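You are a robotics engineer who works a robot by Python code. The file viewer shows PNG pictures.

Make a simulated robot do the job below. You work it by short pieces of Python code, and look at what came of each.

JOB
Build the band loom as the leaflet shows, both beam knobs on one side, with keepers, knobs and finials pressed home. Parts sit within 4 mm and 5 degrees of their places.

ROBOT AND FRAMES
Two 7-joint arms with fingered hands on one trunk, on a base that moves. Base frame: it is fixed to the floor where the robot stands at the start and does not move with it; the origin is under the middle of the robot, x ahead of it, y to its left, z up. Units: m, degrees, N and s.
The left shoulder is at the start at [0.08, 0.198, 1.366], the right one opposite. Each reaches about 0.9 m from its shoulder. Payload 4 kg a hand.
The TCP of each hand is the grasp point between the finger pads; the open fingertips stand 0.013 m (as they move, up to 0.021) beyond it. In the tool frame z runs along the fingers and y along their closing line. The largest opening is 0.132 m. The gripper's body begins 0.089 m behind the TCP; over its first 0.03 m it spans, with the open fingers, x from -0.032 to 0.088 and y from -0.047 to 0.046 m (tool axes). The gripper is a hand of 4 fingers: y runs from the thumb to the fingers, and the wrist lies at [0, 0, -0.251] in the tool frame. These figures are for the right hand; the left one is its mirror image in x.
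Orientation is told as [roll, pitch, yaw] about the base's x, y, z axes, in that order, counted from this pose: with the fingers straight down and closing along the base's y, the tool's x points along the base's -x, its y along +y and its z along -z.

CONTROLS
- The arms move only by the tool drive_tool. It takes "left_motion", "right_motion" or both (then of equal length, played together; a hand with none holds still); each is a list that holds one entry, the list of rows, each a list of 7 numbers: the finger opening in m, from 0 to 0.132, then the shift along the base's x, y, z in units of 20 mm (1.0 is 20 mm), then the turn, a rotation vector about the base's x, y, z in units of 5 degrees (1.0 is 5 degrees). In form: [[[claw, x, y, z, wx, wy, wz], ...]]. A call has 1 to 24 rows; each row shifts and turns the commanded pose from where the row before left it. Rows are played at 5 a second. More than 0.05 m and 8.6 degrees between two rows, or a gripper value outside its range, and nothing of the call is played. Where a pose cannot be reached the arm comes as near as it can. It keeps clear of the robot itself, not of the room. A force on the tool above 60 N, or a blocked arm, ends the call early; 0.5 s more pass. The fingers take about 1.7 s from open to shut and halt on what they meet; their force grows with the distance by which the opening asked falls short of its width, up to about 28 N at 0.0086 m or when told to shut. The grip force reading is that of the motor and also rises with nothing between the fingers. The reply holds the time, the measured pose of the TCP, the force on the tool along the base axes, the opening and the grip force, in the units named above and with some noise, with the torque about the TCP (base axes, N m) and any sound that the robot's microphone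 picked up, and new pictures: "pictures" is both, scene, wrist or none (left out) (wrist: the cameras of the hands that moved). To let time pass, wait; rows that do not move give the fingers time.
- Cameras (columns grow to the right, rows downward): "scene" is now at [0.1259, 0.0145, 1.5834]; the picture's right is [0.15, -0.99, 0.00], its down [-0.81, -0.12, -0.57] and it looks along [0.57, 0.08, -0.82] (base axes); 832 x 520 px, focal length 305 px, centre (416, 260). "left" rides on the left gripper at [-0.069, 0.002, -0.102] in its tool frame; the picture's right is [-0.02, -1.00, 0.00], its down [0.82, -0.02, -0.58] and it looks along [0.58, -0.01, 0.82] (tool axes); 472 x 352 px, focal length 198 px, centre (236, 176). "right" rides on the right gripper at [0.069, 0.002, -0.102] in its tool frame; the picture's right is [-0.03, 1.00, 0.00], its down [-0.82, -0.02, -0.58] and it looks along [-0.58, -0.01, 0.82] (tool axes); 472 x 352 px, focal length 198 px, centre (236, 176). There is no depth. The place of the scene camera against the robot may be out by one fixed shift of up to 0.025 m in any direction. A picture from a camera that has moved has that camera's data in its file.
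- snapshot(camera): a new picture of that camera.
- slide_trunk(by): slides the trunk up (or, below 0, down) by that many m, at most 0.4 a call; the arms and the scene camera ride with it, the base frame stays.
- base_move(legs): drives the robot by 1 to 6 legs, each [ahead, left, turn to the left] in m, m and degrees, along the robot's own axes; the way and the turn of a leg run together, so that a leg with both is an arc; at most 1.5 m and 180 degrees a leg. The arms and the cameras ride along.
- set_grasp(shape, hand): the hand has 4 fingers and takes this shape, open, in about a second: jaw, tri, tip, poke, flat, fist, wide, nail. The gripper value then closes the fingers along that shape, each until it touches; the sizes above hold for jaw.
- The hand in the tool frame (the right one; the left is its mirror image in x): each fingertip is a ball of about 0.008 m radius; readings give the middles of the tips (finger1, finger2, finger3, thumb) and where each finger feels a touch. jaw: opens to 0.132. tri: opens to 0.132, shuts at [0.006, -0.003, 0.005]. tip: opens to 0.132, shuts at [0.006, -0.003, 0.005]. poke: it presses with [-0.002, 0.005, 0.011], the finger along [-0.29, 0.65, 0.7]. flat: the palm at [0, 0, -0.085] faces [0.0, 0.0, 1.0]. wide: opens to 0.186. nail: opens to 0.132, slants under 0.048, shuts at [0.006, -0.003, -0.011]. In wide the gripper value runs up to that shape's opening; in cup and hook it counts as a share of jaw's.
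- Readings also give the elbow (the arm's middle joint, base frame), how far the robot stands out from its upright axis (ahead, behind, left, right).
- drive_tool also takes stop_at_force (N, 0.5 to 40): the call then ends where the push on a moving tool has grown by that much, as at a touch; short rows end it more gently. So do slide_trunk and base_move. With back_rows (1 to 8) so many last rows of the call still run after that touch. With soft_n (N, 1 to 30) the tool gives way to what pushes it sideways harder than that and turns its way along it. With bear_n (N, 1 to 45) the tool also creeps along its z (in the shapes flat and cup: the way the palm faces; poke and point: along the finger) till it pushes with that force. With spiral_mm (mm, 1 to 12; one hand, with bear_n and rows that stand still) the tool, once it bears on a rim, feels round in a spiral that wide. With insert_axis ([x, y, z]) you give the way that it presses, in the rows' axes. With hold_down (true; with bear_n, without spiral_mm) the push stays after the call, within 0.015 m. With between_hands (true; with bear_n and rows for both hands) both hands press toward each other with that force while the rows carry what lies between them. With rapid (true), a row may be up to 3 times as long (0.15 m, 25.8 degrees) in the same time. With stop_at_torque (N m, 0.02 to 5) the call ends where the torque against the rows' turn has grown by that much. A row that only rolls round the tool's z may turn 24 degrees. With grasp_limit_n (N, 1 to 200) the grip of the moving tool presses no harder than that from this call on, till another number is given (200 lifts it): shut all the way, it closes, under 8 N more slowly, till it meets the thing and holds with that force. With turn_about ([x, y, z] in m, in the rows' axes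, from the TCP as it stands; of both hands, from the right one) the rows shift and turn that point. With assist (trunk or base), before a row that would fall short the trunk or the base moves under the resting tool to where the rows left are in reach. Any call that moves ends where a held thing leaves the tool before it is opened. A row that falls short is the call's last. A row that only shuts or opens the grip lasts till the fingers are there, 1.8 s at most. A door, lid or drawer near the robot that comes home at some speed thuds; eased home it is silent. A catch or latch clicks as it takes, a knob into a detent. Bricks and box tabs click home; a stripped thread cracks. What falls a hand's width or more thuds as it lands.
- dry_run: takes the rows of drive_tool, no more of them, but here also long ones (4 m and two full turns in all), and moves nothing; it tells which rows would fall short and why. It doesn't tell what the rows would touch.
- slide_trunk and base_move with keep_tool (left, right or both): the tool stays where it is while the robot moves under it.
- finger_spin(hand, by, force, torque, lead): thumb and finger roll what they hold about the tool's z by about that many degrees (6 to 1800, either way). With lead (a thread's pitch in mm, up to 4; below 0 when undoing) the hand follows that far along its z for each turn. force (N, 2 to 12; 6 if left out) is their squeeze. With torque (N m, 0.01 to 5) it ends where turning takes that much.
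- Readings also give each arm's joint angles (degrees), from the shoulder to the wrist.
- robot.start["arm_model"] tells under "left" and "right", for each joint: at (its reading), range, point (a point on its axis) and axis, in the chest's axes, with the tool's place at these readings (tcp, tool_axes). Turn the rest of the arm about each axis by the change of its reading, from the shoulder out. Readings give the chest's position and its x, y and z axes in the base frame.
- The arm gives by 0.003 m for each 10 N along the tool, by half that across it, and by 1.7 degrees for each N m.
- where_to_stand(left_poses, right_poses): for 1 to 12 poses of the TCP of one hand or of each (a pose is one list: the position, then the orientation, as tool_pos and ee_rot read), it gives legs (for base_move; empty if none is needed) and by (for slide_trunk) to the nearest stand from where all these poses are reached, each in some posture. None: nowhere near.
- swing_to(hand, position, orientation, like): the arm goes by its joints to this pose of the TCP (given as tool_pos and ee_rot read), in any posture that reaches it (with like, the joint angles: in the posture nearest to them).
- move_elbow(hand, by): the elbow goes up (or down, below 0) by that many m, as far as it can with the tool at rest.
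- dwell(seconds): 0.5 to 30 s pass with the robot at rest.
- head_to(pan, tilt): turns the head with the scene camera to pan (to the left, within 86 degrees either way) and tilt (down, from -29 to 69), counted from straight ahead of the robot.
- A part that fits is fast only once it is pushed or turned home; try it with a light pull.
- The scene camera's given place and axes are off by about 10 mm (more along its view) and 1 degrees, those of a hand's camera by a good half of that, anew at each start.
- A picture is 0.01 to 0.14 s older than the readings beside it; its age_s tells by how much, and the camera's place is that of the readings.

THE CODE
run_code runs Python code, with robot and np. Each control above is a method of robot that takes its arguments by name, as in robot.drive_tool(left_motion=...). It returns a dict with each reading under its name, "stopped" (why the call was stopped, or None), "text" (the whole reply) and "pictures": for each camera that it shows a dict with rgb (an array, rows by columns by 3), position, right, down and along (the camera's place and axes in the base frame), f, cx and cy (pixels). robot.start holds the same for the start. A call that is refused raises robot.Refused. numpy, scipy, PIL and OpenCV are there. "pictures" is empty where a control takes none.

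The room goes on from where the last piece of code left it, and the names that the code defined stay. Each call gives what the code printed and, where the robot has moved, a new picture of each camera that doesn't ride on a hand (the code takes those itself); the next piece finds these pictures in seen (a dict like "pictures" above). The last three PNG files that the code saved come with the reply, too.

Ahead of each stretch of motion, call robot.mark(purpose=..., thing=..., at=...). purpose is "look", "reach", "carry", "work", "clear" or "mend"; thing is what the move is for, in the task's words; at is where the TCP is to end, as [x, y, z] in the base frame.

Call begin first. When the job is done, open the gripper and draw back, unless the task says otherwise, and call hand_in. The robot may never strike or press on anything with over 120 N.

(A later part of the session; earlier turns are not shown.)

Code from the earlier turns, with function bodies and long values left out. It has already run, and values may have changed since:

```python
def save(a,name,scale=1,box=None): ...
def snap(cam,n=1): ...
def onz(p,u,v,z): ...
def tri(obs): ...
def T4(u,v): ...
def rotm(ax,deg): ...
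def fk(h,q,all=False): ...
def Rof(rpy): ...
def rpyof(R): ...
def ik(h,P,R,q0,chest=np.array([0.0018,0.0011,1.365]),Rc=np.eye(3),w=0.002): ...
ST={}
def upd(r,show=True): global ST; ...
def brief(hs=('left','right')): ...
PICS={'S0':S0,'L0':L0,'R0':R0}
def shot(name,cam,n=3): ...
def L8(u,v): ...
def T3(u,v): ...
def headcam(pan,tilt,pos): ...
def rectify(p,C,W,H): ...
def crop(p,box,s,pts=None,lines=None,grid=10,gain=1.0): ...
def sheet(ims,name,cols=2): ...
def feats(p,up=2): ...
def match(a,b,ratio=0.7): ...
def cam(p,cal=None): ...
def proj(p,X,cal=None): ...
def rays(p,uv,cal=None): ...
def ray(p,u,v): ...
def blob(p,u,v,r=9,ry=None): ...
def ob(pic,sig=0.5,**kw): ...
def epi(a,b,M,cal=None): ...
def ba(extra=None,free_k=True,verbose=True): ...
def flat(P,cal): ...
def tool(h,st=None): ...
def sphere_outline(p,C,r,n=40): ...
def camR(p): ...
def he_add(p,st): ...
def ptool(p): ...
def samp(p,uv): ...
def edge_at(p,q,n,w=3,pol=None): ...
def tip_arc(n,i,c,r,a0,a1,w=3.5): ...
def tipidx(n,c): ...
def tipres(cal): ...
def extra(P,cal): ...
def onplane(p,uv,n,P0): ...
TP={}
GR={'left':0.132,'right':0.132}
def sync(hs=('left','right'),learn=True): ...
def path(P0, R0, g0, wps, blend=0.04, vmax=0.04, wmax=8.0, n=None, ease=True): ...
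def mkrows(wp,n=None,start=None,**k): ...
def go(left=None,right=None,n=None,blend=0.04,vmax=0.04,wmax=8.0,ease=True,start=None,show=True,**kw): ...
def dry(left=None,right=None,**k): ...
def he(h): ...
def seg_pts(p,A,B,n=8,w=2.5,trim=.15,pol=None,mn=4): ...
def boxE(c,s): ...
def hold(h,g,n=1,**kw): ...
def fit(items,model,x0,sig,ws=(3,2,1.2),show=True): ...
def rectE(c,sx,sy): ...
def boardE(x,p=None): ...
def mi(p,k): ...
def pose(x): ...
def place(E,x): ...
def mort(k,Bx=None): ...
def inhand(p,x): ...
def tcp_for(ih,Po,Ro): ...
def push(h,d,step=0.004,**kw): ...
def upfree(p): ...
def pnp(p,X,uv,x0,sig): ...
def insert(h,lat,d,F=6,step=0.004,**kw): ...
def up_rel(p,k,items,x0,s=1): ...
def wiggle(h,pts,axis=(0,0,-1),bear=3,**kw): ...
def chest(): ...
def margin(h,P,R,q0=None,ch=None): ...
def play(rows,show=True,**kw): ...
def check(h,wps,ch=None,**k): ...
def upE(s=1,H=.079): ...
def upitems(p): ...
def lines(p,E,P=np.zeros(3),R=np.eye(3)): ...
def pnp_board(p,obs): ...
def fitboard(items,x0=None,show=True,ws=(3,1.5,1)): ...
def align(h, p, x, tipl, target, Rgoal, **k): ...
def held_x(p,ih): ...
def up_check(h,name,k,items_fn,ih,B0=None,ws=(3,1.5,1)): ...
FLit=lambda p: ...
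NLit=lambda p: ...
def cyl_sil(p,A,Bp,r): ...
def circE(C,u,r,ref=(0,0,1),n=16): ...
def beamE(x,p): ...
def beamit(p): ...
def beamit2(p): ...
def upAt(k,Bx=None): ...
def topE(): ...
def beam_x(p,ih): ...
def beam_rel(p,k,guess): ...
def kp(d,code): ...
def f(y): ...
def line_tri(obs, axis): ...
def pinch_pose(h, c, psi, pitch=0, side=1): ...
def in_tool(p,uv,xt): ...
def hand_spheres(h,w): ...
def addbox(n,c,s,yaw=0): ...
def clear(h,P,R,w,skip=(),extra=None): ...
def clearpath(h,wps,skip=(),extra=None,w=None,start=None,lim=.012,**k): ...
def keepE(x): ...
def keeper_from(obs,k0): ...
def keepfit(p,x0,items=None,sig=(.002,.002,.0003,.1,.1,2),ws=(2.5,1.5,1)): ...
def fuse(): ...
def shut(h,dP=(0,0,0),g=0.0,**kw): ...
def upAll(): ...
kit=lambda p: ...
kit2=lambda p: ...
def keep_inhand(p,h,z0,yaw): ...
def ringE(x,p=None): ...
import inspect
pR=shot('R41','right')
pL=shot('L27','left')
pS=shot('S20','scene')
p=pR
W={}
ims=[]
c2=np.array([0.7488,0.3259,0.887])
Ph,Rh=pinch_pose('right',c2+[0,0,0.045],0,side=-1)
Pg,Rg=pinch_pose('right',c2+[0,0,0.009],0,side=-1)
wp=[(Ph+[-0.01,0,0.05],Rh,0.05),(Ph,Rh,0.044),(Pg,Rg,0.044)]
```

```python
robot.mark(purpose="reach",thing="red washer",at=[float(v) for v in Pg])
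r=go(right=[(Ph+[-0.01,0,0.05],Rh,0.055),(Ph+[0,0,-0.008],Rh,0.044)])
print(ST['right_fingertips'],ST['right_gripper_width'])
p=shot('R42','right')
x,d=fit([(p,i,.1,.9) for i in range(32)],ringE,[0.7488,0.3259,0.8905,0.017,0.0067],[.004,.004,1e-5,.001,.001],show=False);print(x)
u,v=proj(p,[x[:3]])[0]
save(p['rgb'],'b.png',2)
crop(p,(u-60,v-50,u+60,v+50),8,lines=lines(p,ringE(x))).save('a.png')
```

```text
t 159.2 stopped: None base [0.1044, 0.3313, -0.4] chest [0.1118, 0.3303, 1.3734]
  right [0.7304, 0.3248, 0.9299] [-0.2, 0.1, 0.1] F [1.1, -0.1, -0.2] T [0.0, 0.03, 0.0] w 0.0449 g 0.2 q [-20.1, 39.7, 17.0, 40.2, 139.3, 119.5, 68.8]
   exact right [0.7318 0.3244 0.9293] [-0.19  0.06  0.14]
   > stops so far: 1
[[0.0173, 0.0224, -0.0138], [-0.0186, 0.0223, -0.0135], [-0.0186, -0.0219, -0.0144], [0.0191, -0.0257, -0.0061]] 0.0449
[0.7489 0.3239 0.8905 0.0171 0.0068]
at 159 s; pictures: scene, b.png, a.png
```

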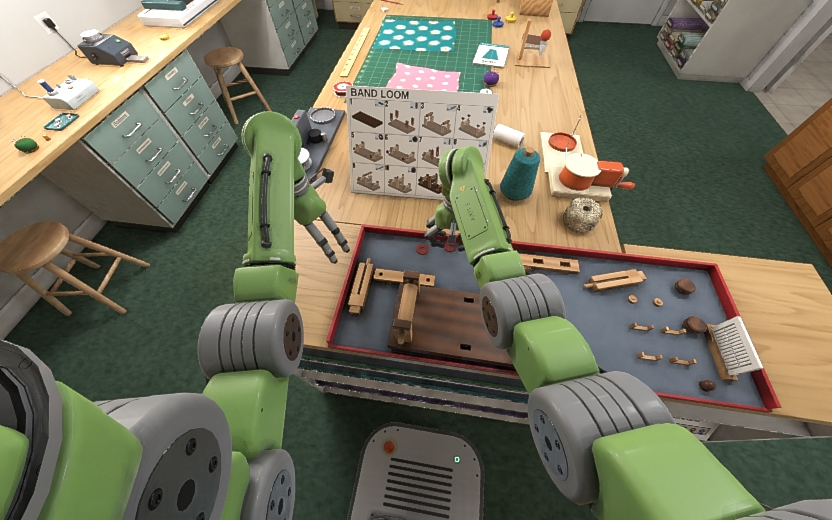

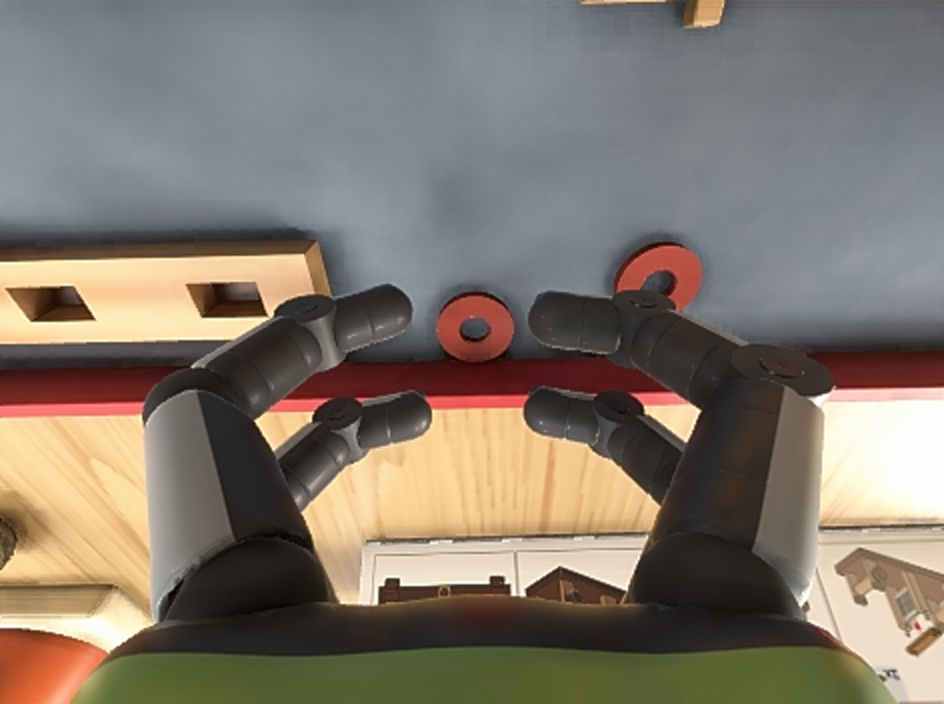

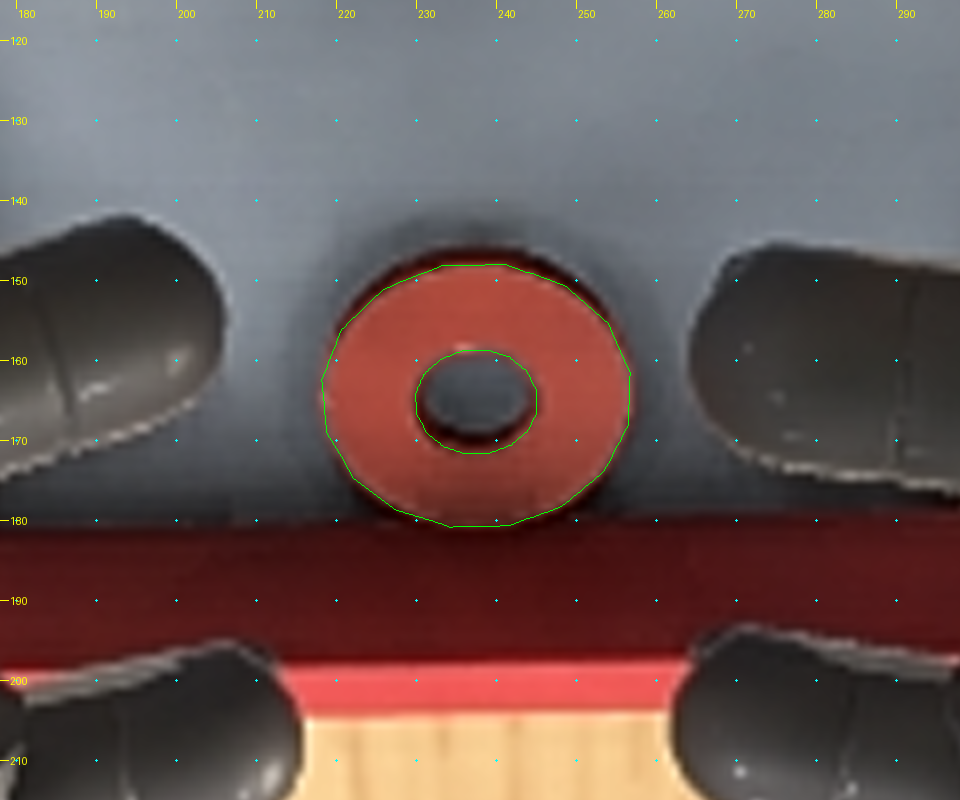

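```python
r=robot.snapshot(camera='right');print([k for k in r.keys()]);print(r['text'][:1500])
P,R=ptool(p)
tips=np.array(ST['right_fingertips'])
L=[]
o=cam(p)[0]
for t in tips:
    C=P+R@t;u=(C-o)/np.linalg.norm(C-o);L+=lines(p,circE(C,u,0.008,ref=(0,1,0)))
crop(p,(130,120,350,240),5,lines=L,gain=1.8).save('a.png')
```

```text
['stopped', 'text', 'taken', 'pictures']
taken
at 159 s; pictures: a.png
```

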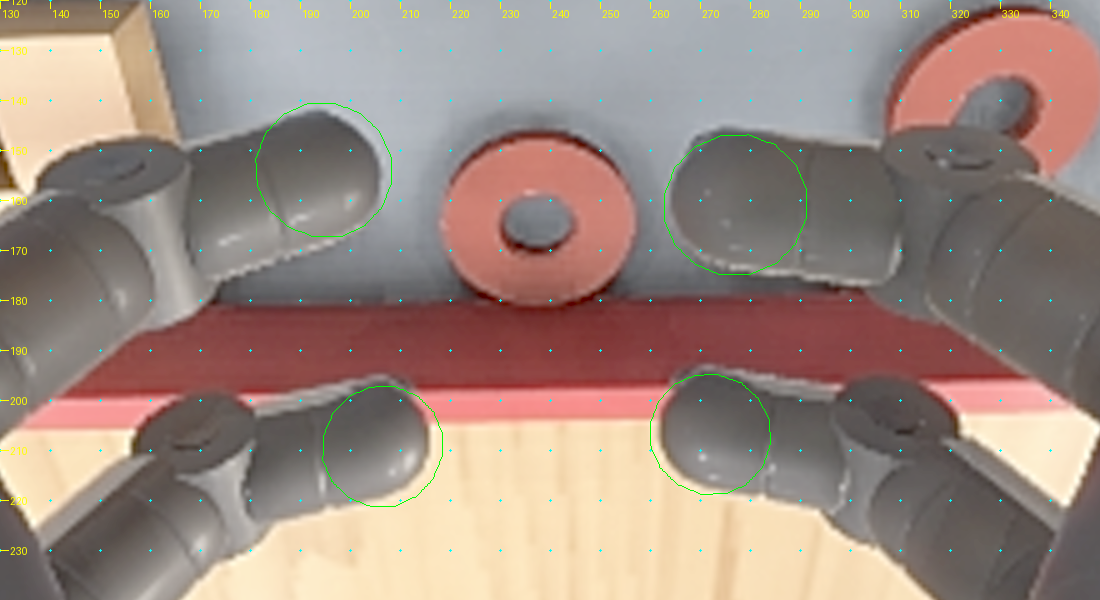

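```python
r=robot.set_grasp(shape='jaw',hand='right');upd(r);GR['right']=ST['right_gripper_width'];sync(learn=False);fuse()
# washer relative to the hand, from the hover picture
P42,R42=ptool(PICS['R42']);print('washer - TCP in hover picture',x[:3]-P42, TP['right'][0])
wc=np.array([0.7489,0.3250,0.887])
Pg,Rg=pinch_pose('right',wc+[0,0,0.008+0.004],0,side=-1)
print(Pg)
clearpath('right',[(Pg+[0,0,0.02],Rg,0.06),(Pg,Rg,0.044)])
```

```text
t 160.1 stopped: None base [0.1044, 0.3313, -0.4] chest [0.1118, 0.3303, 1.3734]
  left [0.6279, 0.6331, 1.04] [0.1, 0.0, -30.2] F [-0.2, 0.2, 0.3] T [0.02, 0.01, 0.0] w 0.1317 g 0.0 q [13.9, -7.9, 89.5, 29.3, 56.6, -143.7, 103.1]
  right [0.7305, 0.3247, 0.9299] [-0.1, -0.1, 0.2] F [-0.6, 1.3, 0.4] T [0.01, 0.0, -0.01] w 0.126 g 0.1 q [-20.1, 39.5, 17.2, 40.3, 139.2, 119.4, 68.8]
washer - TCP in hover picture [ 0.0171 -0.0005 -0.0388] [0.7312 0.3245 0.9296]
[0.7309 0.325  0.904 ]
clearance right {'floor': 4.0, 'farrim': 9.6}
at 160 s; pictures: scene
```

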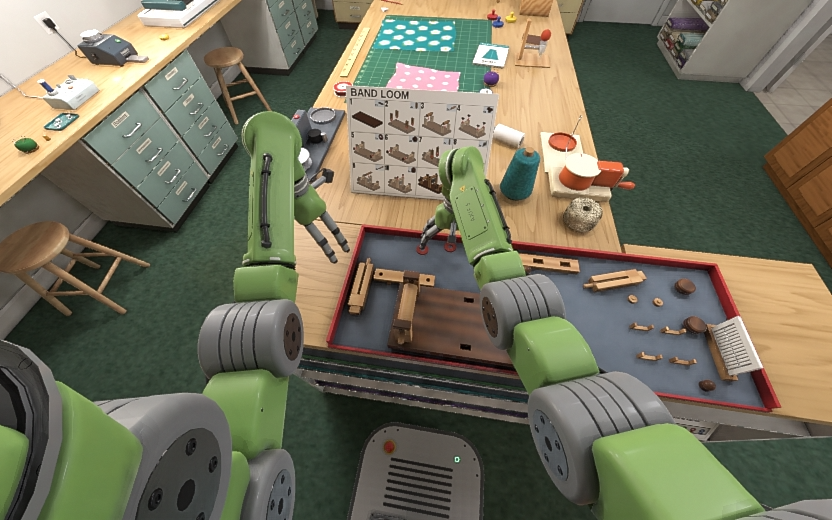

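```python
Pg=np.array([0.7301,0.3242,0.904]);Rg=Rof([0,0,0])
robot.mark(purpose="reach",thing="red washer",at=[0.7301,0.3242,0.900])
r=go(right=[(Pg+[0,0,0.016],Rg,0.05),(Pg,Rg,0.044)],n=7)
print(ST['right_fingertips'])
p=shot('R43','right')
x,d=fit([(p,i,.1,.9) for i in range(32)],ringE,[0.7488,0.3245,0.8905,0.017,0.0067],[.004,.004,1e-5,.001,.001],show=False);print(x, x[:3]-ptool(p)[0])
u,v=proj(p,[x[:3]])[0]
crop(p,(u-70,v-60,u+70,v+50),7,lines=lines(p,ringE(x)),gain=1.4).save('a.png')
```

```text
t 162.0 stopped: None base [0.1044, 0.3313, -0.4] chest [0.1115, 0.3329, 1.3724]
  right [0.7288, 0.3239, 0.9033] [0.3, 0.2, -0.3] F [-0.1, -0.5, 0.1] T [-0.02, 0.01, 0.02] w 0.045 g 0.1 q [-19.9, 40.2, 13.5, 39.6, 142.7, 114.0, 72.1]
   exact right [0.729  0.325  0.9025] [ 0.22  0.17 -0.26]
   > stops so far: 1
[[0.0173, 0.0246, 0.0042], [-0.0182, 0.0228, 0.0043], [-0.0177, -0.0236, 0.0035], [0.0198, -0.0321, 0.0051]]
[0.7481 0.3254 0.8905 0.017  0.0066] [ 0.0191  0.0004 -0.012 ]
at 162 s; pictures: scene, a.png
```

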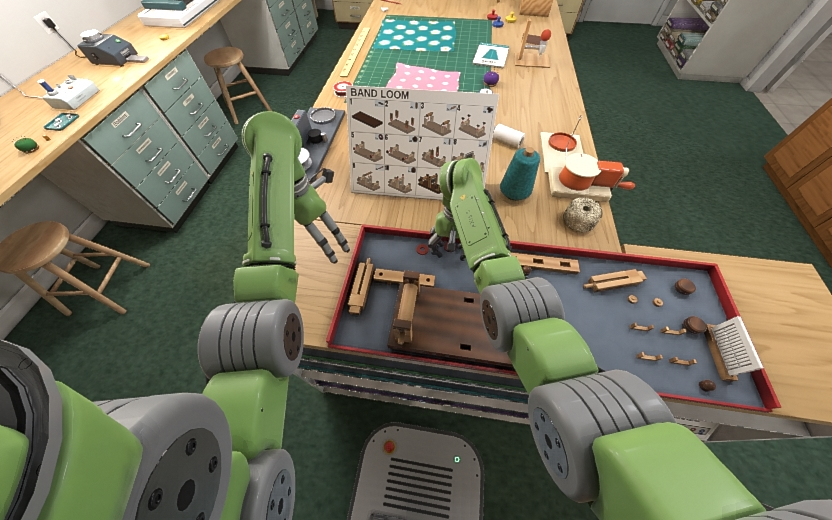

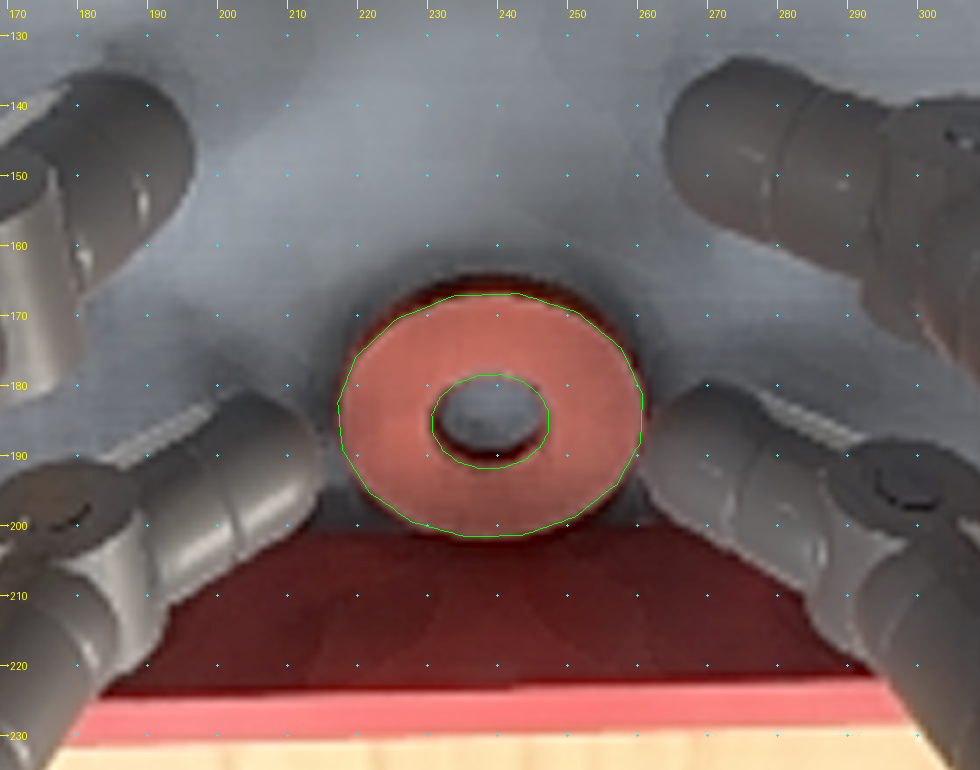

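```python
for k,q in PICS.items():
    h=q.get('cam')
    if h in('left','right') and 'st' in q and h+'_fingertips' in q['st']:
        s=q['st'];t=np.array(s[h+'_fingertips'])
        print(k,s['time_s'],s[h+'_shape'],s[h+'_gripper_width'],'y',(t[:,1]*1000).round(1),'z',(t[:,2]*1000).round(1),s.get(h+'_touch'))
P,R=ptool(p);o=cam(p)[0];L=[]
for t in np.array(ST['right_fingertips']):
    C=P+R@t;u=(C-o)/np.linalg.norm(C-o);L+=lines(p,circE(C,u,0.008,ref=(0,1,0)))
crop(p,(150,110,330,240),6,lines=L,gain=1.5).save('a.png')
```

```text
None
L1 2.0 jaw 0.1318 y [ 73.4  73.6 -74.1 -73.8] z [4.9 4.7 5.4 4.9] None
R1 2.0 jaw 0.1317 y [ 74.3  73.6 -73.7 -74.3] z [5.3 5.  4.3 5.7] None
L2 3.3 jaw 0.1318 y [ 73.4  73.6 -74.1 -73.8] z [4.9 4.7 5.4 4.9] None
R2 3.3 jaw 0.1317 y [ 74.3  73.6 -73.7 -74.3] z [5.3 5.  4.3 5.7] None
R3 4.2 tri 0.1317 y [ 74.3  73.6 -73.7 -74.3] z [5.3 5.  4.3 5.7] None
R4 9.3 tri 0.0595 y [ 37.9  37.6 -38.1 -38. ] z [5.1 4.9 5.4 5.9] None
R5 11.4 tri 0.0328 y [ 23.8  23.6 -24.3 -24.4] z [5.1 4.9 5.4 5.2] None
R6 13.1 tri 0.0125 y [ 14.8  14.  -12.6 -11.7] z [5.5 4.2 4.  5. ] [[0.0186, 0.01, 0.0051], [-0.017, 0.0087, 0.0053], [-0.0168, -0.0089, 0.0052], [0.0184, -0.0084, 0.0047]]
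R7 15.4 tri 0.0125 y [ 14.8  12.5 -14.1 -12.7] z [5.5 4.7 5.4 5.2] [[0.0184, 0.0103, 0.0051], [-0.0168, 0.0077, 0.005], [-0.0158, -0.0097, 0.0043], [0.0188, -0.0081, 0.0054]]
R8 16.7 tri 0.0125 y [ 14.8  12.5 -14.1 -12.7] z [5.5 4.7 5.4 5.2] [[0.0193, 0.0089, 0.0047], [-0.0169, 0.008, 0.0046], [-0.0161, -0.0094, 0.0054], [0.0188, -0.0072, 0.0051]]
R9 19.1 tri 0.0132 y [ 14.8  13.2 -13.3 -12.1] z [5.5 4.3 3.6 3.7] [[0.0186, 0.0096, 0.005], [-0.0165, 0.0077, 0.0036], [-0.0165, -0.0097, 0.0045], [0.0183, -0.0079, 0.0034]]
R10 22.7 tri 0.0325 y [ 24.1  23.5 -24.2 -23.8] z [5.2 4.9 5.2 5.3] None
R11 27.2 tri 0.0104 y [ 13.8   8.2  -1.8 -13.2] z [ 4.9  3.6 -1.4  4.5] [[0.0188, 0.0098, 0.0043], None, None, [0.0195, -0.0093, 0.0054]]
R12 28.5 tri 0.0104 y [ 13.8   8.2  -1.8 -13.2] z [ 4.9  3.6 -1.4  4.5] [[0.0186, 0.0097, 0.0055], None, None, [0.0194, -0.009, 0.0049]]
R13 29.9 tri 0.0105 y [ 13.8   8.2  -1.8 -13.2] z [ 4.9  3.6 -1.4  5.4] [[0.0192, 0.0096, 0.0054], None, None, [0.0196, -0.0092, 0.0053]]
R14 31.1 tri 0.0105 y [ 13.8   8.2  -1.8 -13.2] z [ 4.9  3.6 -1.4  5.4] [[0.0192, 0.0107, 0.0049], None, None, [0.0183, -0.0088, 0.0054]]
R15 32.8 tri 0.0106 y [ 13.8   8.2  -1.8 -13.2] z [ 4.9  3.6 -1.4  5.4] [[0.0191, 0.0095, 0.0043], None, None, [0.0174, -0.0087, 0.0053]]
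R16 34.3 tri 0.011 y [ 13.8   8.2  -1.8 -13.2] z [ 4.9  3.6 -1.4  5.4] [[0.0189, 0.0099, 0.0055], None, None, [0.0181, -0.0099, 0.0052]]
L3 38.3 jaw 0.0854 y [ 52.   52.2 -52.2 -51.9] z [5.  5.  5.1 5. ] None
R17 38.3 tri 0.0502 y [ 33.8  32.8 -33.7 -32.3] z [5.2 5.5 5.7 4.8] None
L4 41.8 jaw 0.0401 y [ 27.3  27.1 -27.9 -28.4] z [5.2 4.5 5.2 5. ] None
R18 41.8 tri 0.0546 y [ 35.2  35.3 -34.5 -35.3] z [5.2 5.2 5.4 4.9] None
L5 43.1 jaw 0.0309 y [ 22.8  22.9 -24.1 -23.2] z [5.3 5.  4.7 5.4] None
L6 46.9 jaw 0.0089 y [ 14.5   4.   -6.6 -12.3] z [4.6 4.1 4.5 3.1] [[-0.0175, 0.0102, 0.0053], None, None, [-0.0176, -0.0081, 0.0036]]
L7 47.6 jaw 0.0089 y [ 14.5   4.   -6.6 -12.3] z [4.6 4.1 4.5 3.1] [[-0.0179, 0.0101, 0.0052], None, None, [-0.0181, -0.0085, 0.0039]]
L8 50.0 jaw 0.009 y [ 14.5   4.   -6.6 -12.3] z [4.6 4.1 4.5 3.1] [[-0.0181, 0.0096, 0.0043], None, None, [-0.0182, -0.0082, 0.0036]]
L9 54.6 jaw 0.0308 y [ 23.1  22.4 -24.2 -24.1] z [5.7 4.4 4.  6.3] None
L10 59.2 jaw 0.009 y [ 14.8   5.1  -4.2 -11.7] z [4.1 4.2 3.9 3.7] [[-0.0182, 0.0102, 0.0045], None, None, [-0.0176, -0.0082, 0.0046]]
L11 62.7 jaw 0.009 y [ 14.8   5.1  -4.2 -11.7] z [4.1 4.2 3.9 3.7] [[-0.0181, 0.0098, 0.0037], None, None, [-0.0181, -0.008, 0.0041]]
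L12 65.1 jaw 0.0091 y [ 14.8   5.1  -4.2 -11.7] z [4.1 4.2 3.9 3.7] [[-0.018, 0.0101, 0.0028], None, None, [-0.0181, -0.0085, 0.0045]]
R19 65.1 tri 0.0546 y [ 35.2  35.3 -34.5 -35.3] z [5.2 5.2 5.4 4.9] None
R20 70.6 tri 0.0483 y [ 32.   32.  -31.4 -31.6] z [4.8 5.2 5.  4.9] None
L13 70.6 jaw 0.0389 y [ 28.7  28.1 -26.8 -27.4] z [4.7 4.7 5.1 5.3] None
R21 76.9 tri 0.0256 y [ 20.8  19.6 -19.2 -18.7] z [5.5 4.6 4.  3.2] [[0.0179, 0.0164, 0.0043], [-0.0185, 0.0163, 0.004], [-0.0181, -0.0144, 0.0037], [0.0177, -0.0132, 0.0036]]
R22 79.6 tri 0.0257 y [ 19.5  19.6 -19.2 -18.7] z [4.6 3.7 4.  3.2] [[0.0178, 0.0155, 0.004], [-0.0183, 0.016, 0.0036], [-0.0184, -0.0134, 0.0033], [0.0182, -0.014, 0.0027]]
R23 81.1 tri 0.0257 y [ 19.5  19.6 -19.2 -18.7] z [4.6 3.7 4.  3.2] [[0.0176, 0.0158, 0.0035], [-0.0179, 0.0157, 0.0039], [-0.0179, -0.014, 0.0027], [0.0183, -0.0135, 0.0024]]
R24 83.8 tri 0.0257 y [ 19.6  19.6 -19.2 -18.7] z [3.9 3.7 4.  3.2] [[0.0171, 0.0161, 0.0042], [-0.0182, 0.0154, 0.0047], [-0.0183, -0.0139, 0.0033], [0.018, -0.0137, 0.0032]]
R25 84.8 tri 0.026 y [ 19.6  19.6 -19.2 -18.7] z [3.9 3.7 4.  3.2] [[0.018, 0.0152, 0.0033], [-0.0177, 0.0152, 0.0028], [-0.0182, -0.0157, 0.0034], [0.0186, -0.0148, 0.0025]]
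R26 90.6 tri 0.0455 y [ 30.6  30.7 -31.  -31.5] z [4.6 5.3 5.  5.3] None
R27 97.0 tri 0.0268 y [ 20.1  20.6 -20.  -19. ] z [5.5 4.7 4.6 3.7] [[0.0178, 0.0145, 0.0045], [-0.0177, 0.015, 0.0039], [-0.0178, -0.0157, 0.0034], [0.0182, -0.0146, 0.0031]]
L14 97.0 jaw 0.0326 y [ 23.7  23.6 -24.2 -23.5] z [4.8 4.4 4.7 5.3] None
R28 100.0 tri 0.0267 y [ 20.1  19.4 -20.  -19. ] z [5.5 3.7 4.6 3.7] [[0.0176, 0.015, 0.0044], [-0.0183, 0.0153, 0.0041], [-0.0185, -0.0153, 0.0029], [0.0186, -0.0149, 0.0024]]
L15 100.0 jaw 0.0326 y [ 23.7  23.6 -24.2 -23.5] z [4.8 4.4 4.7 5.3] None
L16 104.6 jaw 0.031 y [ 23.6  22.5 -24.2 -23.1] z [5.5 4.9 4.7 5.3] None
R29 104.6 tri 0.0436 y [ 30.4  30.7 -29.1 -30.8] z [4.  5.  5.1 4.9] None
L17 106.1 jaw 0.0116 y [ 17.7   7.2  -9.1 -15.8] z [5.4 5.2 5.3 4.8] [[-0.0185, 0.0082, 0.0054], None, None, [-0.0179, -0.009, 0.0053]]
R30 106.1 tri 0.044 y [ 30.4  30.7 -29.7 -30.8] z [4.  5.  4.8 4.9] None
L18 111.8 jaw 0.0102 y [ 13.5   4.3  -5.3 -13. ] z [4.2 4.2 3.8 3.9] [[-0.0179, 0.0085, 0.0041], None, None, [-0.018, -0.0085, 0.0043]]
R31 111.8 tri 0.0097 y [  5.1  22.4 -21.5  -3.9] z [4.8 3.7 4.  4.3] [None, [-0.018, 0.0192, 0.0039], [-0.0178, -0.0173, 0.0037], None]
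L19 118.8 jaw 0.0101 y [ 13.5   4.3  -5.3 -13. ] z [4.2 4.2 3.8 3.9] [[-0.0171, 0.008, 0.0044], None, None, [-0.018, -0.0086, 0.0043]]
R32 118.8 tri 0.0097 y [  5.1  22.4 -21.5  -3.9] z [4.8 3.7 4.  4.3] [None, [-0.0189, 0.019, 0.0036], [-0.0182, -0.0164, 0.0033], None]
L20 121.9 jaw 0.0102 y [ 13.5   4.3  -5.3 -13.2] z [4.2 4.2 3.8 3.5] [[-0.019, 0.0095, 0.0039], None, None, [-0.0191, -0.0094, 0.0043]]
R33 126.5 tri 0.0098 y [  5.1  22.4 -21.5  -3.9] z [4.8 3.7 4.  4.3] [None, [-0.0177, 0.0192, 0.0044], [-0.018, -0.0175, 0.0046], None]
L21 137.0 jaw 0.0324 y [ 24.1  24.4 -23.6 -24. ] z [4.5 5.2 4.8 4.8] None
R34 137.0 tri 0.0327 y [ 23.7  23.6 -24.4 -23.2] z [4.7 5.1 4.8 4.7] None
L22 139.0 jaw 0.0281 y [ 21.6  22.  -23.1 -21.5] z [4.6 4.5 5.6 4.8] [[-0.0184, 0.0423, -0.0033], None, None, None]
R35 139.0 tri 0.027 y [ 21.5  21.  -21.3 -21. ] z [4.7 5.5 5.8 4.9] None
L23 140.8 jaw 0.0193 y [ 13.3   3.6  -4.9 -14. ] z [ 2.3  0.  -0.4  3.1] [[-0.0181, 0.0077, 0.0031], None, None, [-0.0191, -0.0107, 0.0036]]
R36 140.8 tri 0.0092 y [ 16.1   5.6  -5.8 -15.3] z [5.5 4.2 4.5 4.9] [[0.0174, 0.0086, 0.0049], None, None, [0.0183, -0.0091, 0.0053]]
L24 144.9 jaw 0.0193 y [ 13.3   3.6  -4.9 -14. ] z [ 2.3  0.  -0.4  3.1] [[-0.0186, 0.0083, 0.0035], None, None, [-0.0195, -0.0098, 0.003]]
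R37 144.9 tri 0.0109 y [ 12.9   5.   -4.5 -14. ] z [3.3 3.7 4.  4.3] [[0.0174, 0.0093, 0.0027], None, None, [0.0174, -0.0095, 0.0044]]
L25 145.5 jaw 0.0193 y [ 13.3   3.6  -4.9 -14. ] z [ 2.3  0.  -0.4  3.1] [[-0.0182, 0.0082, 0.0036], None, None, [-0.0186, -0.0102, 0.0021]]
R38 145.5 tri 0.0109 y [ 12.9   5.   -4.5 -14. ] z [3.3 3.7 4.  4.3] [[0.0175, 0.0094, 0.0027], None, None, [0.018, -0.0091, 0.004]]
L26 149.1 jaw 0.0193 y [ 13.3   3.6  -4.9 -14. ] z [ 2.3  0.  -0.4  3.1] [[-0.0176, 0.0085, 0.0022], None, None, [-0.0191, -0.0098, 0.0032]]
R39 149.1 tri 0.011 y [ 12.9   5.   -4.5 -14. ] z [3.3 3.7 4.  4.3] [[0.0177, 0.0085, 0.0023], None, None, [0.0179, -0.0091, 0.0038]]
R40 157.0 nail 0.1314 y [ 73.8  72.8 -73.6 -73.8] z [6.2 5.9 6.1 5.2] None
R41 157.0 nail 0.1314 y [ 73.8  72.8 -73.6 -73.8] z [6.2 5.9 6.1 5.2] None
L27 157.0 nail 0.1251 y [ 73.2  73.1 -72.8 -72.3] z [5.6 6.  5.8 5.7] None
R42 159.2 nail 0.0449 y [ 22.4  22.3 -21.9 -25.7] z [-13.8 -13.5 -14.4  -6.1] None
R43 162.0 jaw 0.045 y [ 24.6  22.8 -23.6 -32.1] z [4.2 4.3 3.5 5.1] None
at 162 s; pictures: a.png
```

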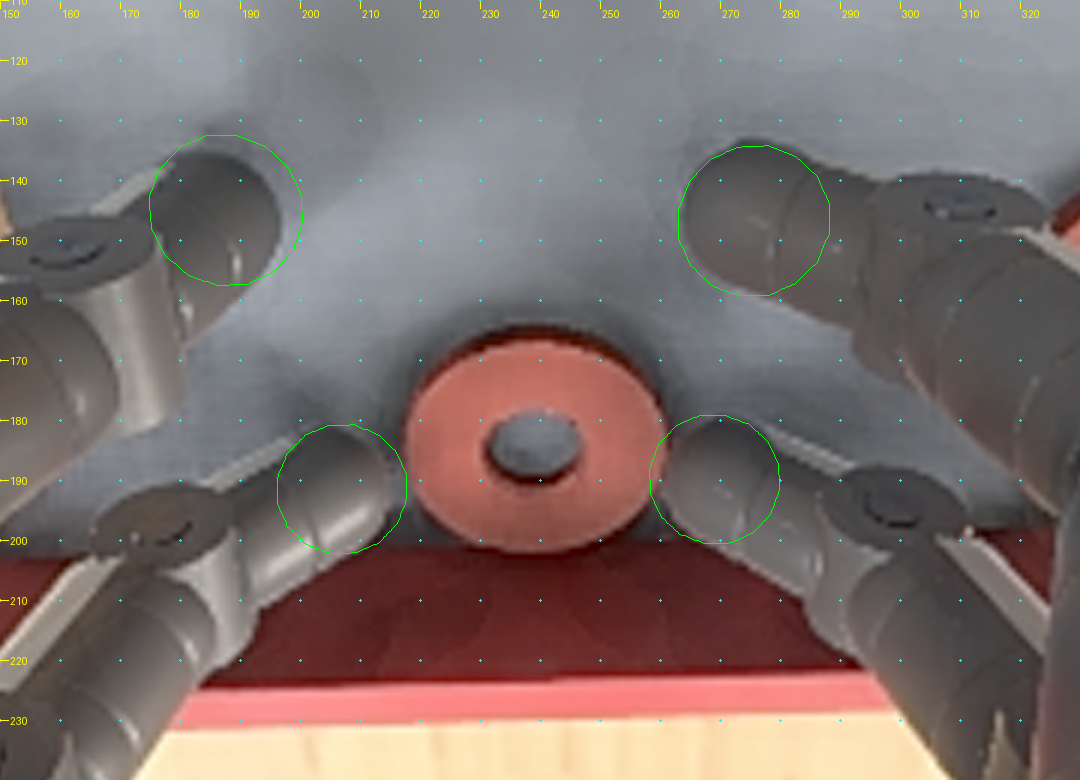

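```python
r=play({'right':[[0.05,0.04,0.02,0,0,0,0],[0.05,0,0,0,0,0,0]]})
print(ST['right_fingertips'])
p=shot('R44','right')
x,d=fit([(p,i,.1,.9) for i in range(32)],ringE,[0.7488,0.3245,0.8905,0.017,0.0067],[.004,.004,1e-5,.001,.001],show=False);print(x, x[:3]-ptool(p)[0])
P,R=ptool(p);o=cam(p)[0];L=[]
for t in np.array(ST['right_fingertips']):
    C=P+R@t;u=(C-o)/np.linalg.norm(C-o);L+=lines(p,circE(C,u,0.008,ref=(0,1,0)))
crop(p,(150,110,330,240),6,lines=L,gain=1.5).save('a.png')
```

```text
t 162.8 stopped: None base [0.1044, 0.3313, -0.4] chest [0.1113, 0.3329, 1.3724]
  right [0.7288, 0.3244, 0.9035] [0.3, 0.1, -0.3] F [0.5, -0.3, 0.6] T [0.02, -0.01, -0.02] w 0.0486 g 0.0 q [-19.9, 40.6, 13.2, 39.3, 142.8, 113.7, 72.3]
   exact right [0.73   0.3259 0.9044] [ 0.28  0.02 -0.21]
   > stops so far: 1
[[0.0181, 0.0331, 0.0053], [-0.0179, 0.0338, 0.0047], [-0.0175, -0.0331, 0.0063], [0.0191, -0.0316, 0.0056]]
[0.7494 0.3255 0.8905 0.0173 0.0065] [ 0.0195 -0.0004 -0.0139]
at 163 s; pictures: scene, a.png
```

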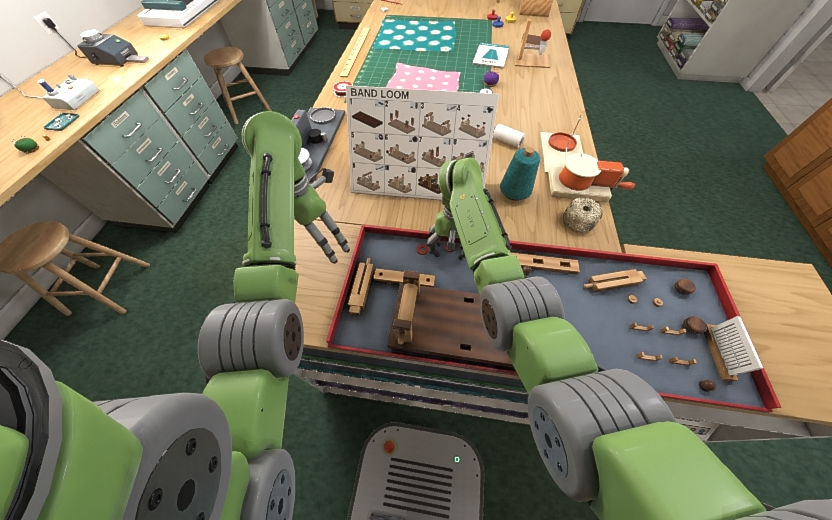

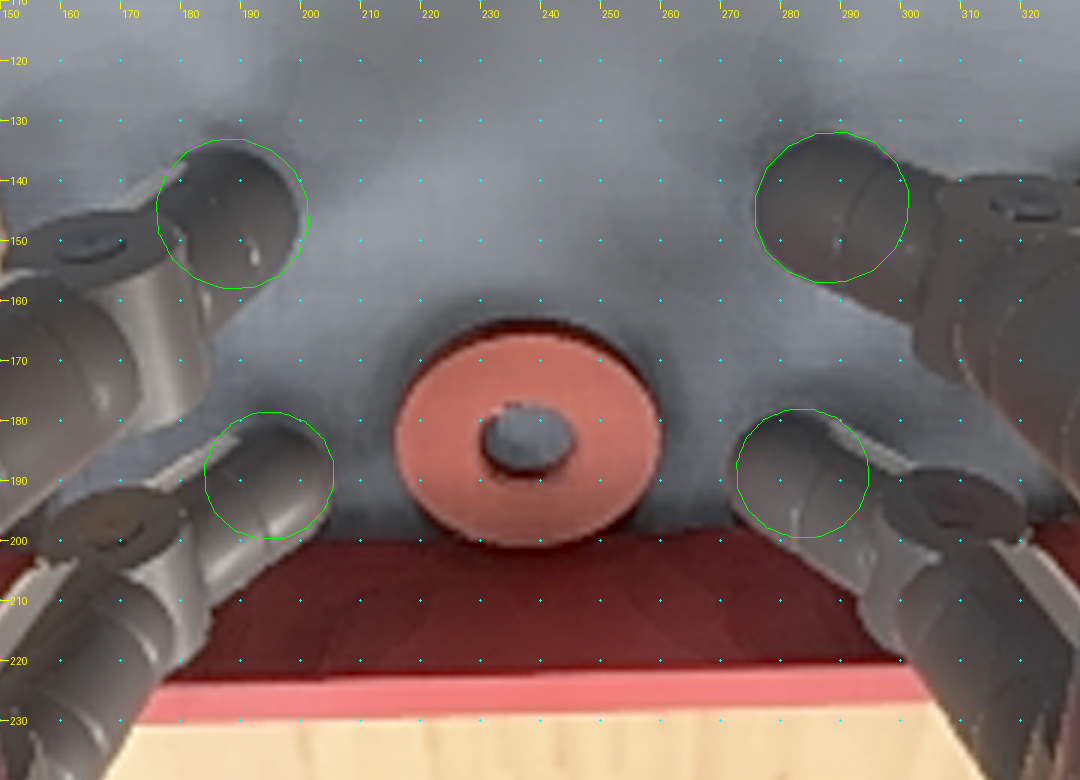

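```python
r=play({'right':[[0.045,0.04,-0.01,-0.1,0,0,0],[0.045,0,0,0,0,0,0]]},bear_n=3)
print(ST['right_fingertips'],ST.get('right_touch'))
p=shot('R45','right')
x,d=fit([(p,i,.1,.9) for i in range(32)],ringE,[0.7488,0.3245,ptool(p)[0][2]-0.009,0.017,0.0067],[.004,.004,1e-5,.001,.001],show=False);print(x, x[:3]-ptool(p)[0])
P,R=ptool(p);o=cam(p)[0];L=[]
for t in np.array(ST['right_fingertips']):
    C=P+R@t;u=(C-o)/np.linalg.norm(C-o);L+=lines(p,circE(C,u,0.008,ref=(0,1,0)))
crop(p,(150,110,330,240),6,lines=L,gain=1.5).save('a.png')
```

```text
t 163.7 stopped: None base [0.1043, 0.3313, -0.4] chest [0.1113, 0.3307, 1.3739]
  right [0.7301, 0.3257, 0.9004] [0.3, -0.1, -0.3] F [-0.7, 0.3, 3.5] T [0.01, -0.04, 0.02] w 0.0447 g 0.0 q [-19.9, 41.4, 12.3, 38.7, 143.4, 112.5, 72.9]
   exact right [0.7321 0.3255 0.9023] [ 0.22 -0.19 -0.18]
   > right_touch: [-, [-0.018, 0.0299, 0.0153], [-0.0181, -0.0288, 0.0143], -]
   > stops so far: 1
[[0.0182, 0.0306, 0.0046], [-0.0176, 0.0303, 0.0051], [-0.0184, -0.0291, 0.0048], [0.0188, -0.0302, 0.0048]] [None, [-0.018, 0.0299, 0.0153], [-0.0181, -0.0288, 0.0143], None]
[0.7479 0.3248 0.8933 0.0168 0.0063] [ 0.0158 -0.0007 -0.009 ]
at 164 s; pictures: scene, a.png
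```

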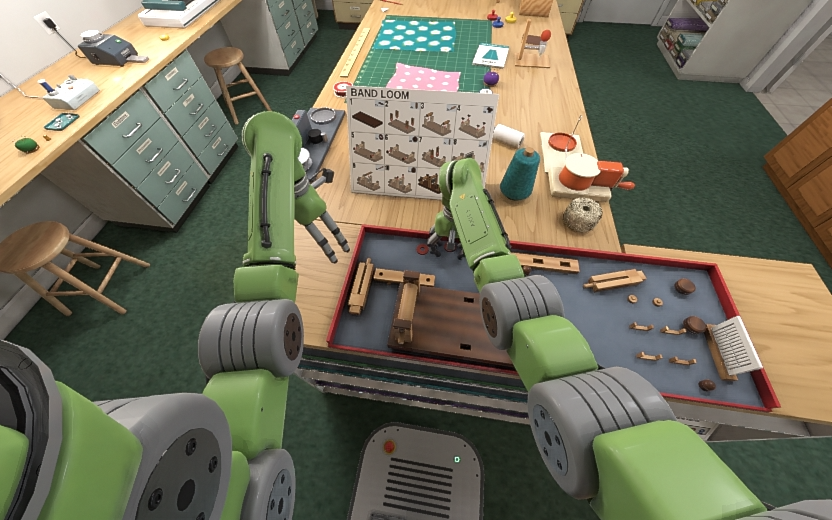

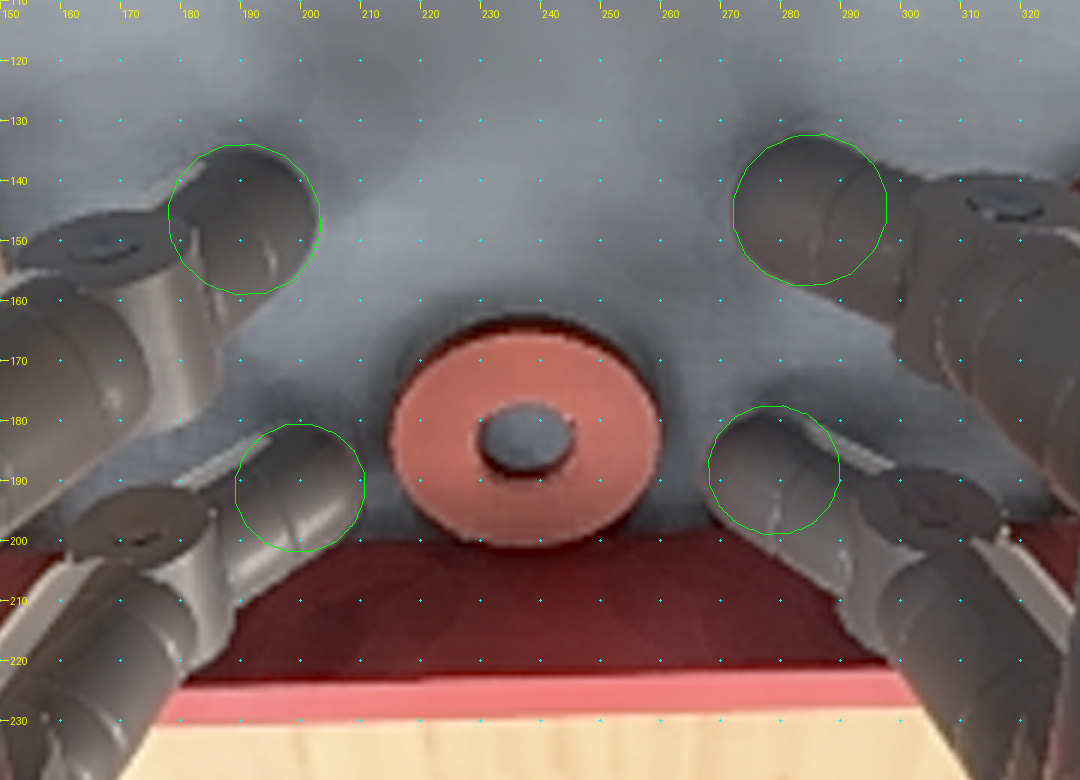

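```python
q=PICS['R42'];P,R=ptool(q)
def totool(q,u,v,xt):
    P,R=ptool(q);X=onplane(q,u,v,P+R@[xt,0,0],R@[1,0,0]);return R.T@(X-P)
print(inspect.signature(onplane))
try:
    for n,u,v,xt in(('thumb dj',152,154,.027),('f1 dj',321,150,.027),('f3 dj',169,205,-.009),('f2 dj',310,203,-.009),('f1 mj',392,183,.029)):
        print(n,totool(q,u,v,xt))
except Exception as e: print(e)
for u,v in((153,126),(160,163)): print('rack top corner',onz(q,u,v,0.9015))
crop(q,(60,100,240,240),6,gain=1.3).save('a.png')
```

```text
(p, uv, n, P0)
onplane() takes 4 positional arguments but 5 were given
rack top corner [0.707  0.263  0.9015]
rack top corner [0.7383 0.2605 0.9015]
at 164 s; pictures: a.png
```

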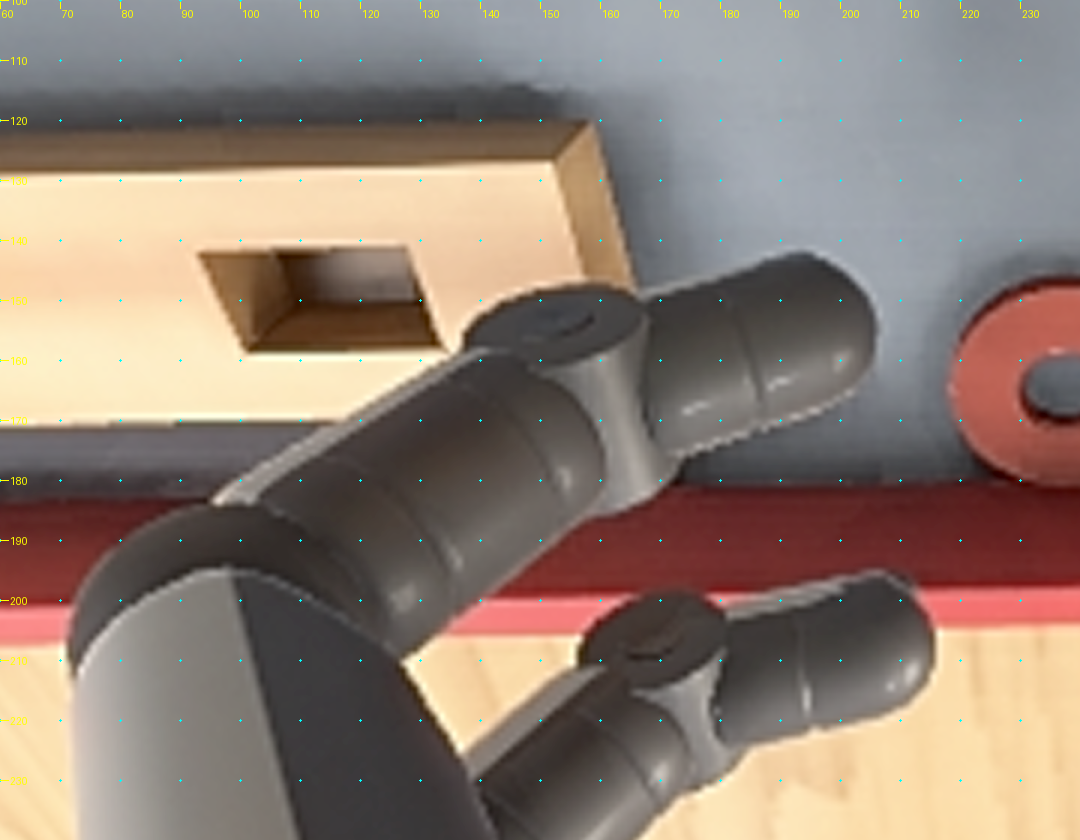

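```python
def totool(q,u,v,xt):
    P,R=ptool(q);X=onplane(q,(u,v),R@[1,0,0],P+R@[xt,0,0]);return R.T@(np.ravel(X)-P)
for n,u,v,xt in(('thumb dj',152.5,154,.027),('f1 dj',321,150,.027),('f3 dj',169,206.5,-.009),('f2 dj',310,203,-.009),('f1 mj',392,183,.029),('thumb dj outer',137.5,157,.027)):
    print(n,totool(q,u,v,xt))
q=PICS['R44']
for n,u,v,xt in(('thumb dj',165,151,.027),('f1 dj',321,144,.027),('f3 dj',168,197,-.009),('f2 dj',309,195,-.009)):
    print('jaw .05',n,totool(q,u,v,xt))
```

```text
thumb dj [ 0.027  -0.0446 -0.0196]
f1 dj [ 0.027   0.0431 -0.0201]
f3 dj [-0.009  -0.0434 -0.0212]
f2 dj [-0.009   0.0438 -0.021 ]
f1 mj [ 0.029  0.058 -0.052]
thumb dj outer [ 0.027  -0.0514 -0.0225]
jaw .05 thumb dj [ 0.027  -0.0389 -0.0166]
jaw .05 f1 dj [ 0.027   0.0456 -0.0131]
jaw .05 f3 dj [-0.009  -0.0466 -0.0121]
jaw .05 f2 dj [-0.009   0.0456 -0.0134]
at 164 s; pictures: none, as the robot has not moved
```

```python
fuse()
robot.mark(purpose="mend",thing="red washer",at=[0.7302,0.325,0.887])
Rg=Rof([0,0,0])
r=go(right=[(np.array([0.7302,0.3252,0.926]),Rg,0.06)],n=3,show=False)
r=robot.set_grasp(shape='nail',hand='right');upd(r,False);GR['right']=ST['right_gripper_width'];sync(learn=False);fuse()
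rows=[[g,0,0,dz/.02,0,0,0] for g,dz in((.11,0),(.095,0),(.08,0),(.068,0),(.058,-.002),(.051,-.004),(.046,-.006),(.046,-.006),(.046,-.005),(.046,-.003))]
r=play({'right':rows})
print(ST['right_fingertips'],ST.get('right_touch'))
def fingerpic(name,h='right',box=(130,110,350,250)):
    p=shot(name,h);P,R=ptool(p);o=cam(p)[0];L=[]
    for t in np.array(ST[h+'_fingertips']):
        C=P+R@t;u=(C-o)/np.linalg.norm(C-o);L+=lines(p,circE(C,u,0.008,ref=(0,1,0)))
    crop(p,box,5,lines=L,gain=1.5).save('a.png');return p
p=fingerpic('R46')
x,d=fit([(p,i,.1,.9) for i in range(32)],ringE,[0.7488,0.3245,0.891,0.017,0.0067],[.004,.004,1e-5,.001,.001],show=False);print(x, x[:3]-ptool(p)[0])
```

```text
t 169.9 stopped: None base [0.1044, 0.3313, -0.4] chest [0.1124, 0.3309, 1.3727]
  right [0.7306, 0.3243, 0.8986] [0.0, 0.3, 0.0] F [0.8, 0.5, 0.0] T [-0.01, -0.05, 0.05] w 0.0473 g 0.1 q [-20.0, 41.9, 11.7, 38.2, 143.3, 112.3, 72.8]
   exact right [0.7311 0.3249 0.8966] [-0.14  0.34  0.07]
   > stops so far: 1
[[0.018, 0.0312, -0.011], [-0.0184, 0.0311, -0.0105], [-0.0176, -0.0303, -0.0111], [0.0171, -0.031, -0.0114]] None
[0.7481 0.3253 0.891  0.0168 0.0068] [ 0.017   0.0004 -0.0056]
at 170 s; pictures: scene, a.png
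```

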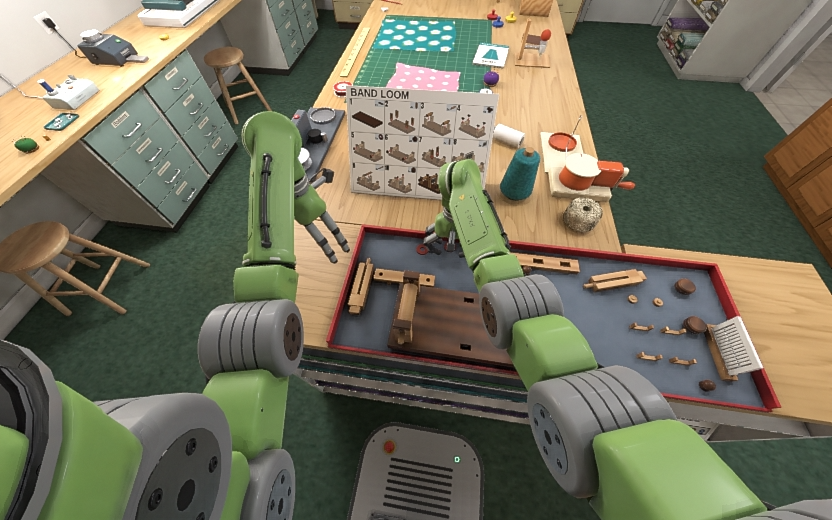

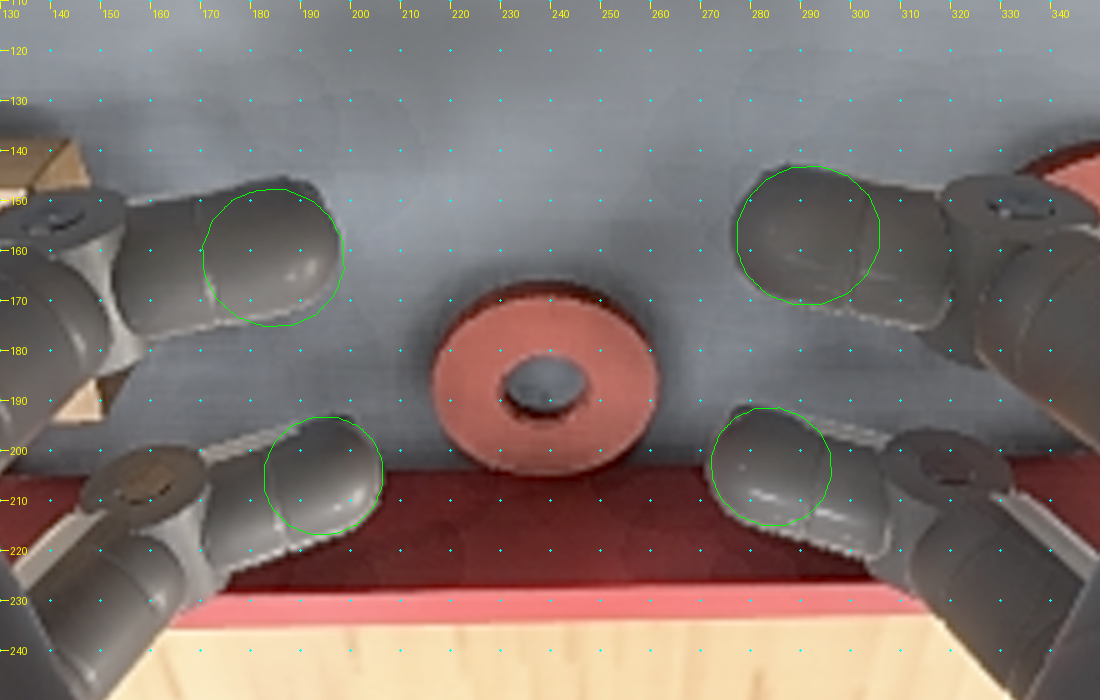

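```python
robot.mark(purpose="reach",thing="red washer",at=[0.7305,0.325,0.886])
r=play({'right':[[0.046,0,0.01,-0.22,0,0,0],[0.046,0,0.01,-0.2,0,0,0],[0.046,0,0,0,0,0,0]]},bear_n=3)
print(ST['right_fingertips'],ST.get('right_touch'))
p=fingerpic('R47')
x,d=fit([(p,i,.1,.9) for i in range(32)],ringE,[0.7488,0.3245,ptool(p)[0][2]+0.0055,0.017,0.0067],[.004,.004,1e-5,.001,.001],show=False);print(x, x[:3]-ptool(p)[0])
```

```text
t 170.9 stopped: None base [0.1044, 0.3313, -0.4] chest [0.1124, 0.331, 1.3727]
  right [0.7298, 0.3244, 0.888] [0.0, 0.3, 0.0] F [0.3, -0.3, 0.4] T [-0.02, 0.0, -0.03] w 0.0475 g 0.1 q [-20.0, 43.0, 9.6, 37.1, 144.9, 109.2, 74.4]
   exact right [0.7312 0.325  0.885 ] [-0.04  0.34 -0.04]
   > stops so far: 1
[[0.018, 0.0312, -0.011], [-0.0184, 0.0311, -0.0105], [-0.0176, -0.0303, -0.0111], [0.0171, -0.031, -0.0114]] None
[0.7485 0.3249 0.8905 0.0169 0.0064] [ 0.0174 -0.0001  0.0055]
at 171 s; pictures: scene, a.png
```

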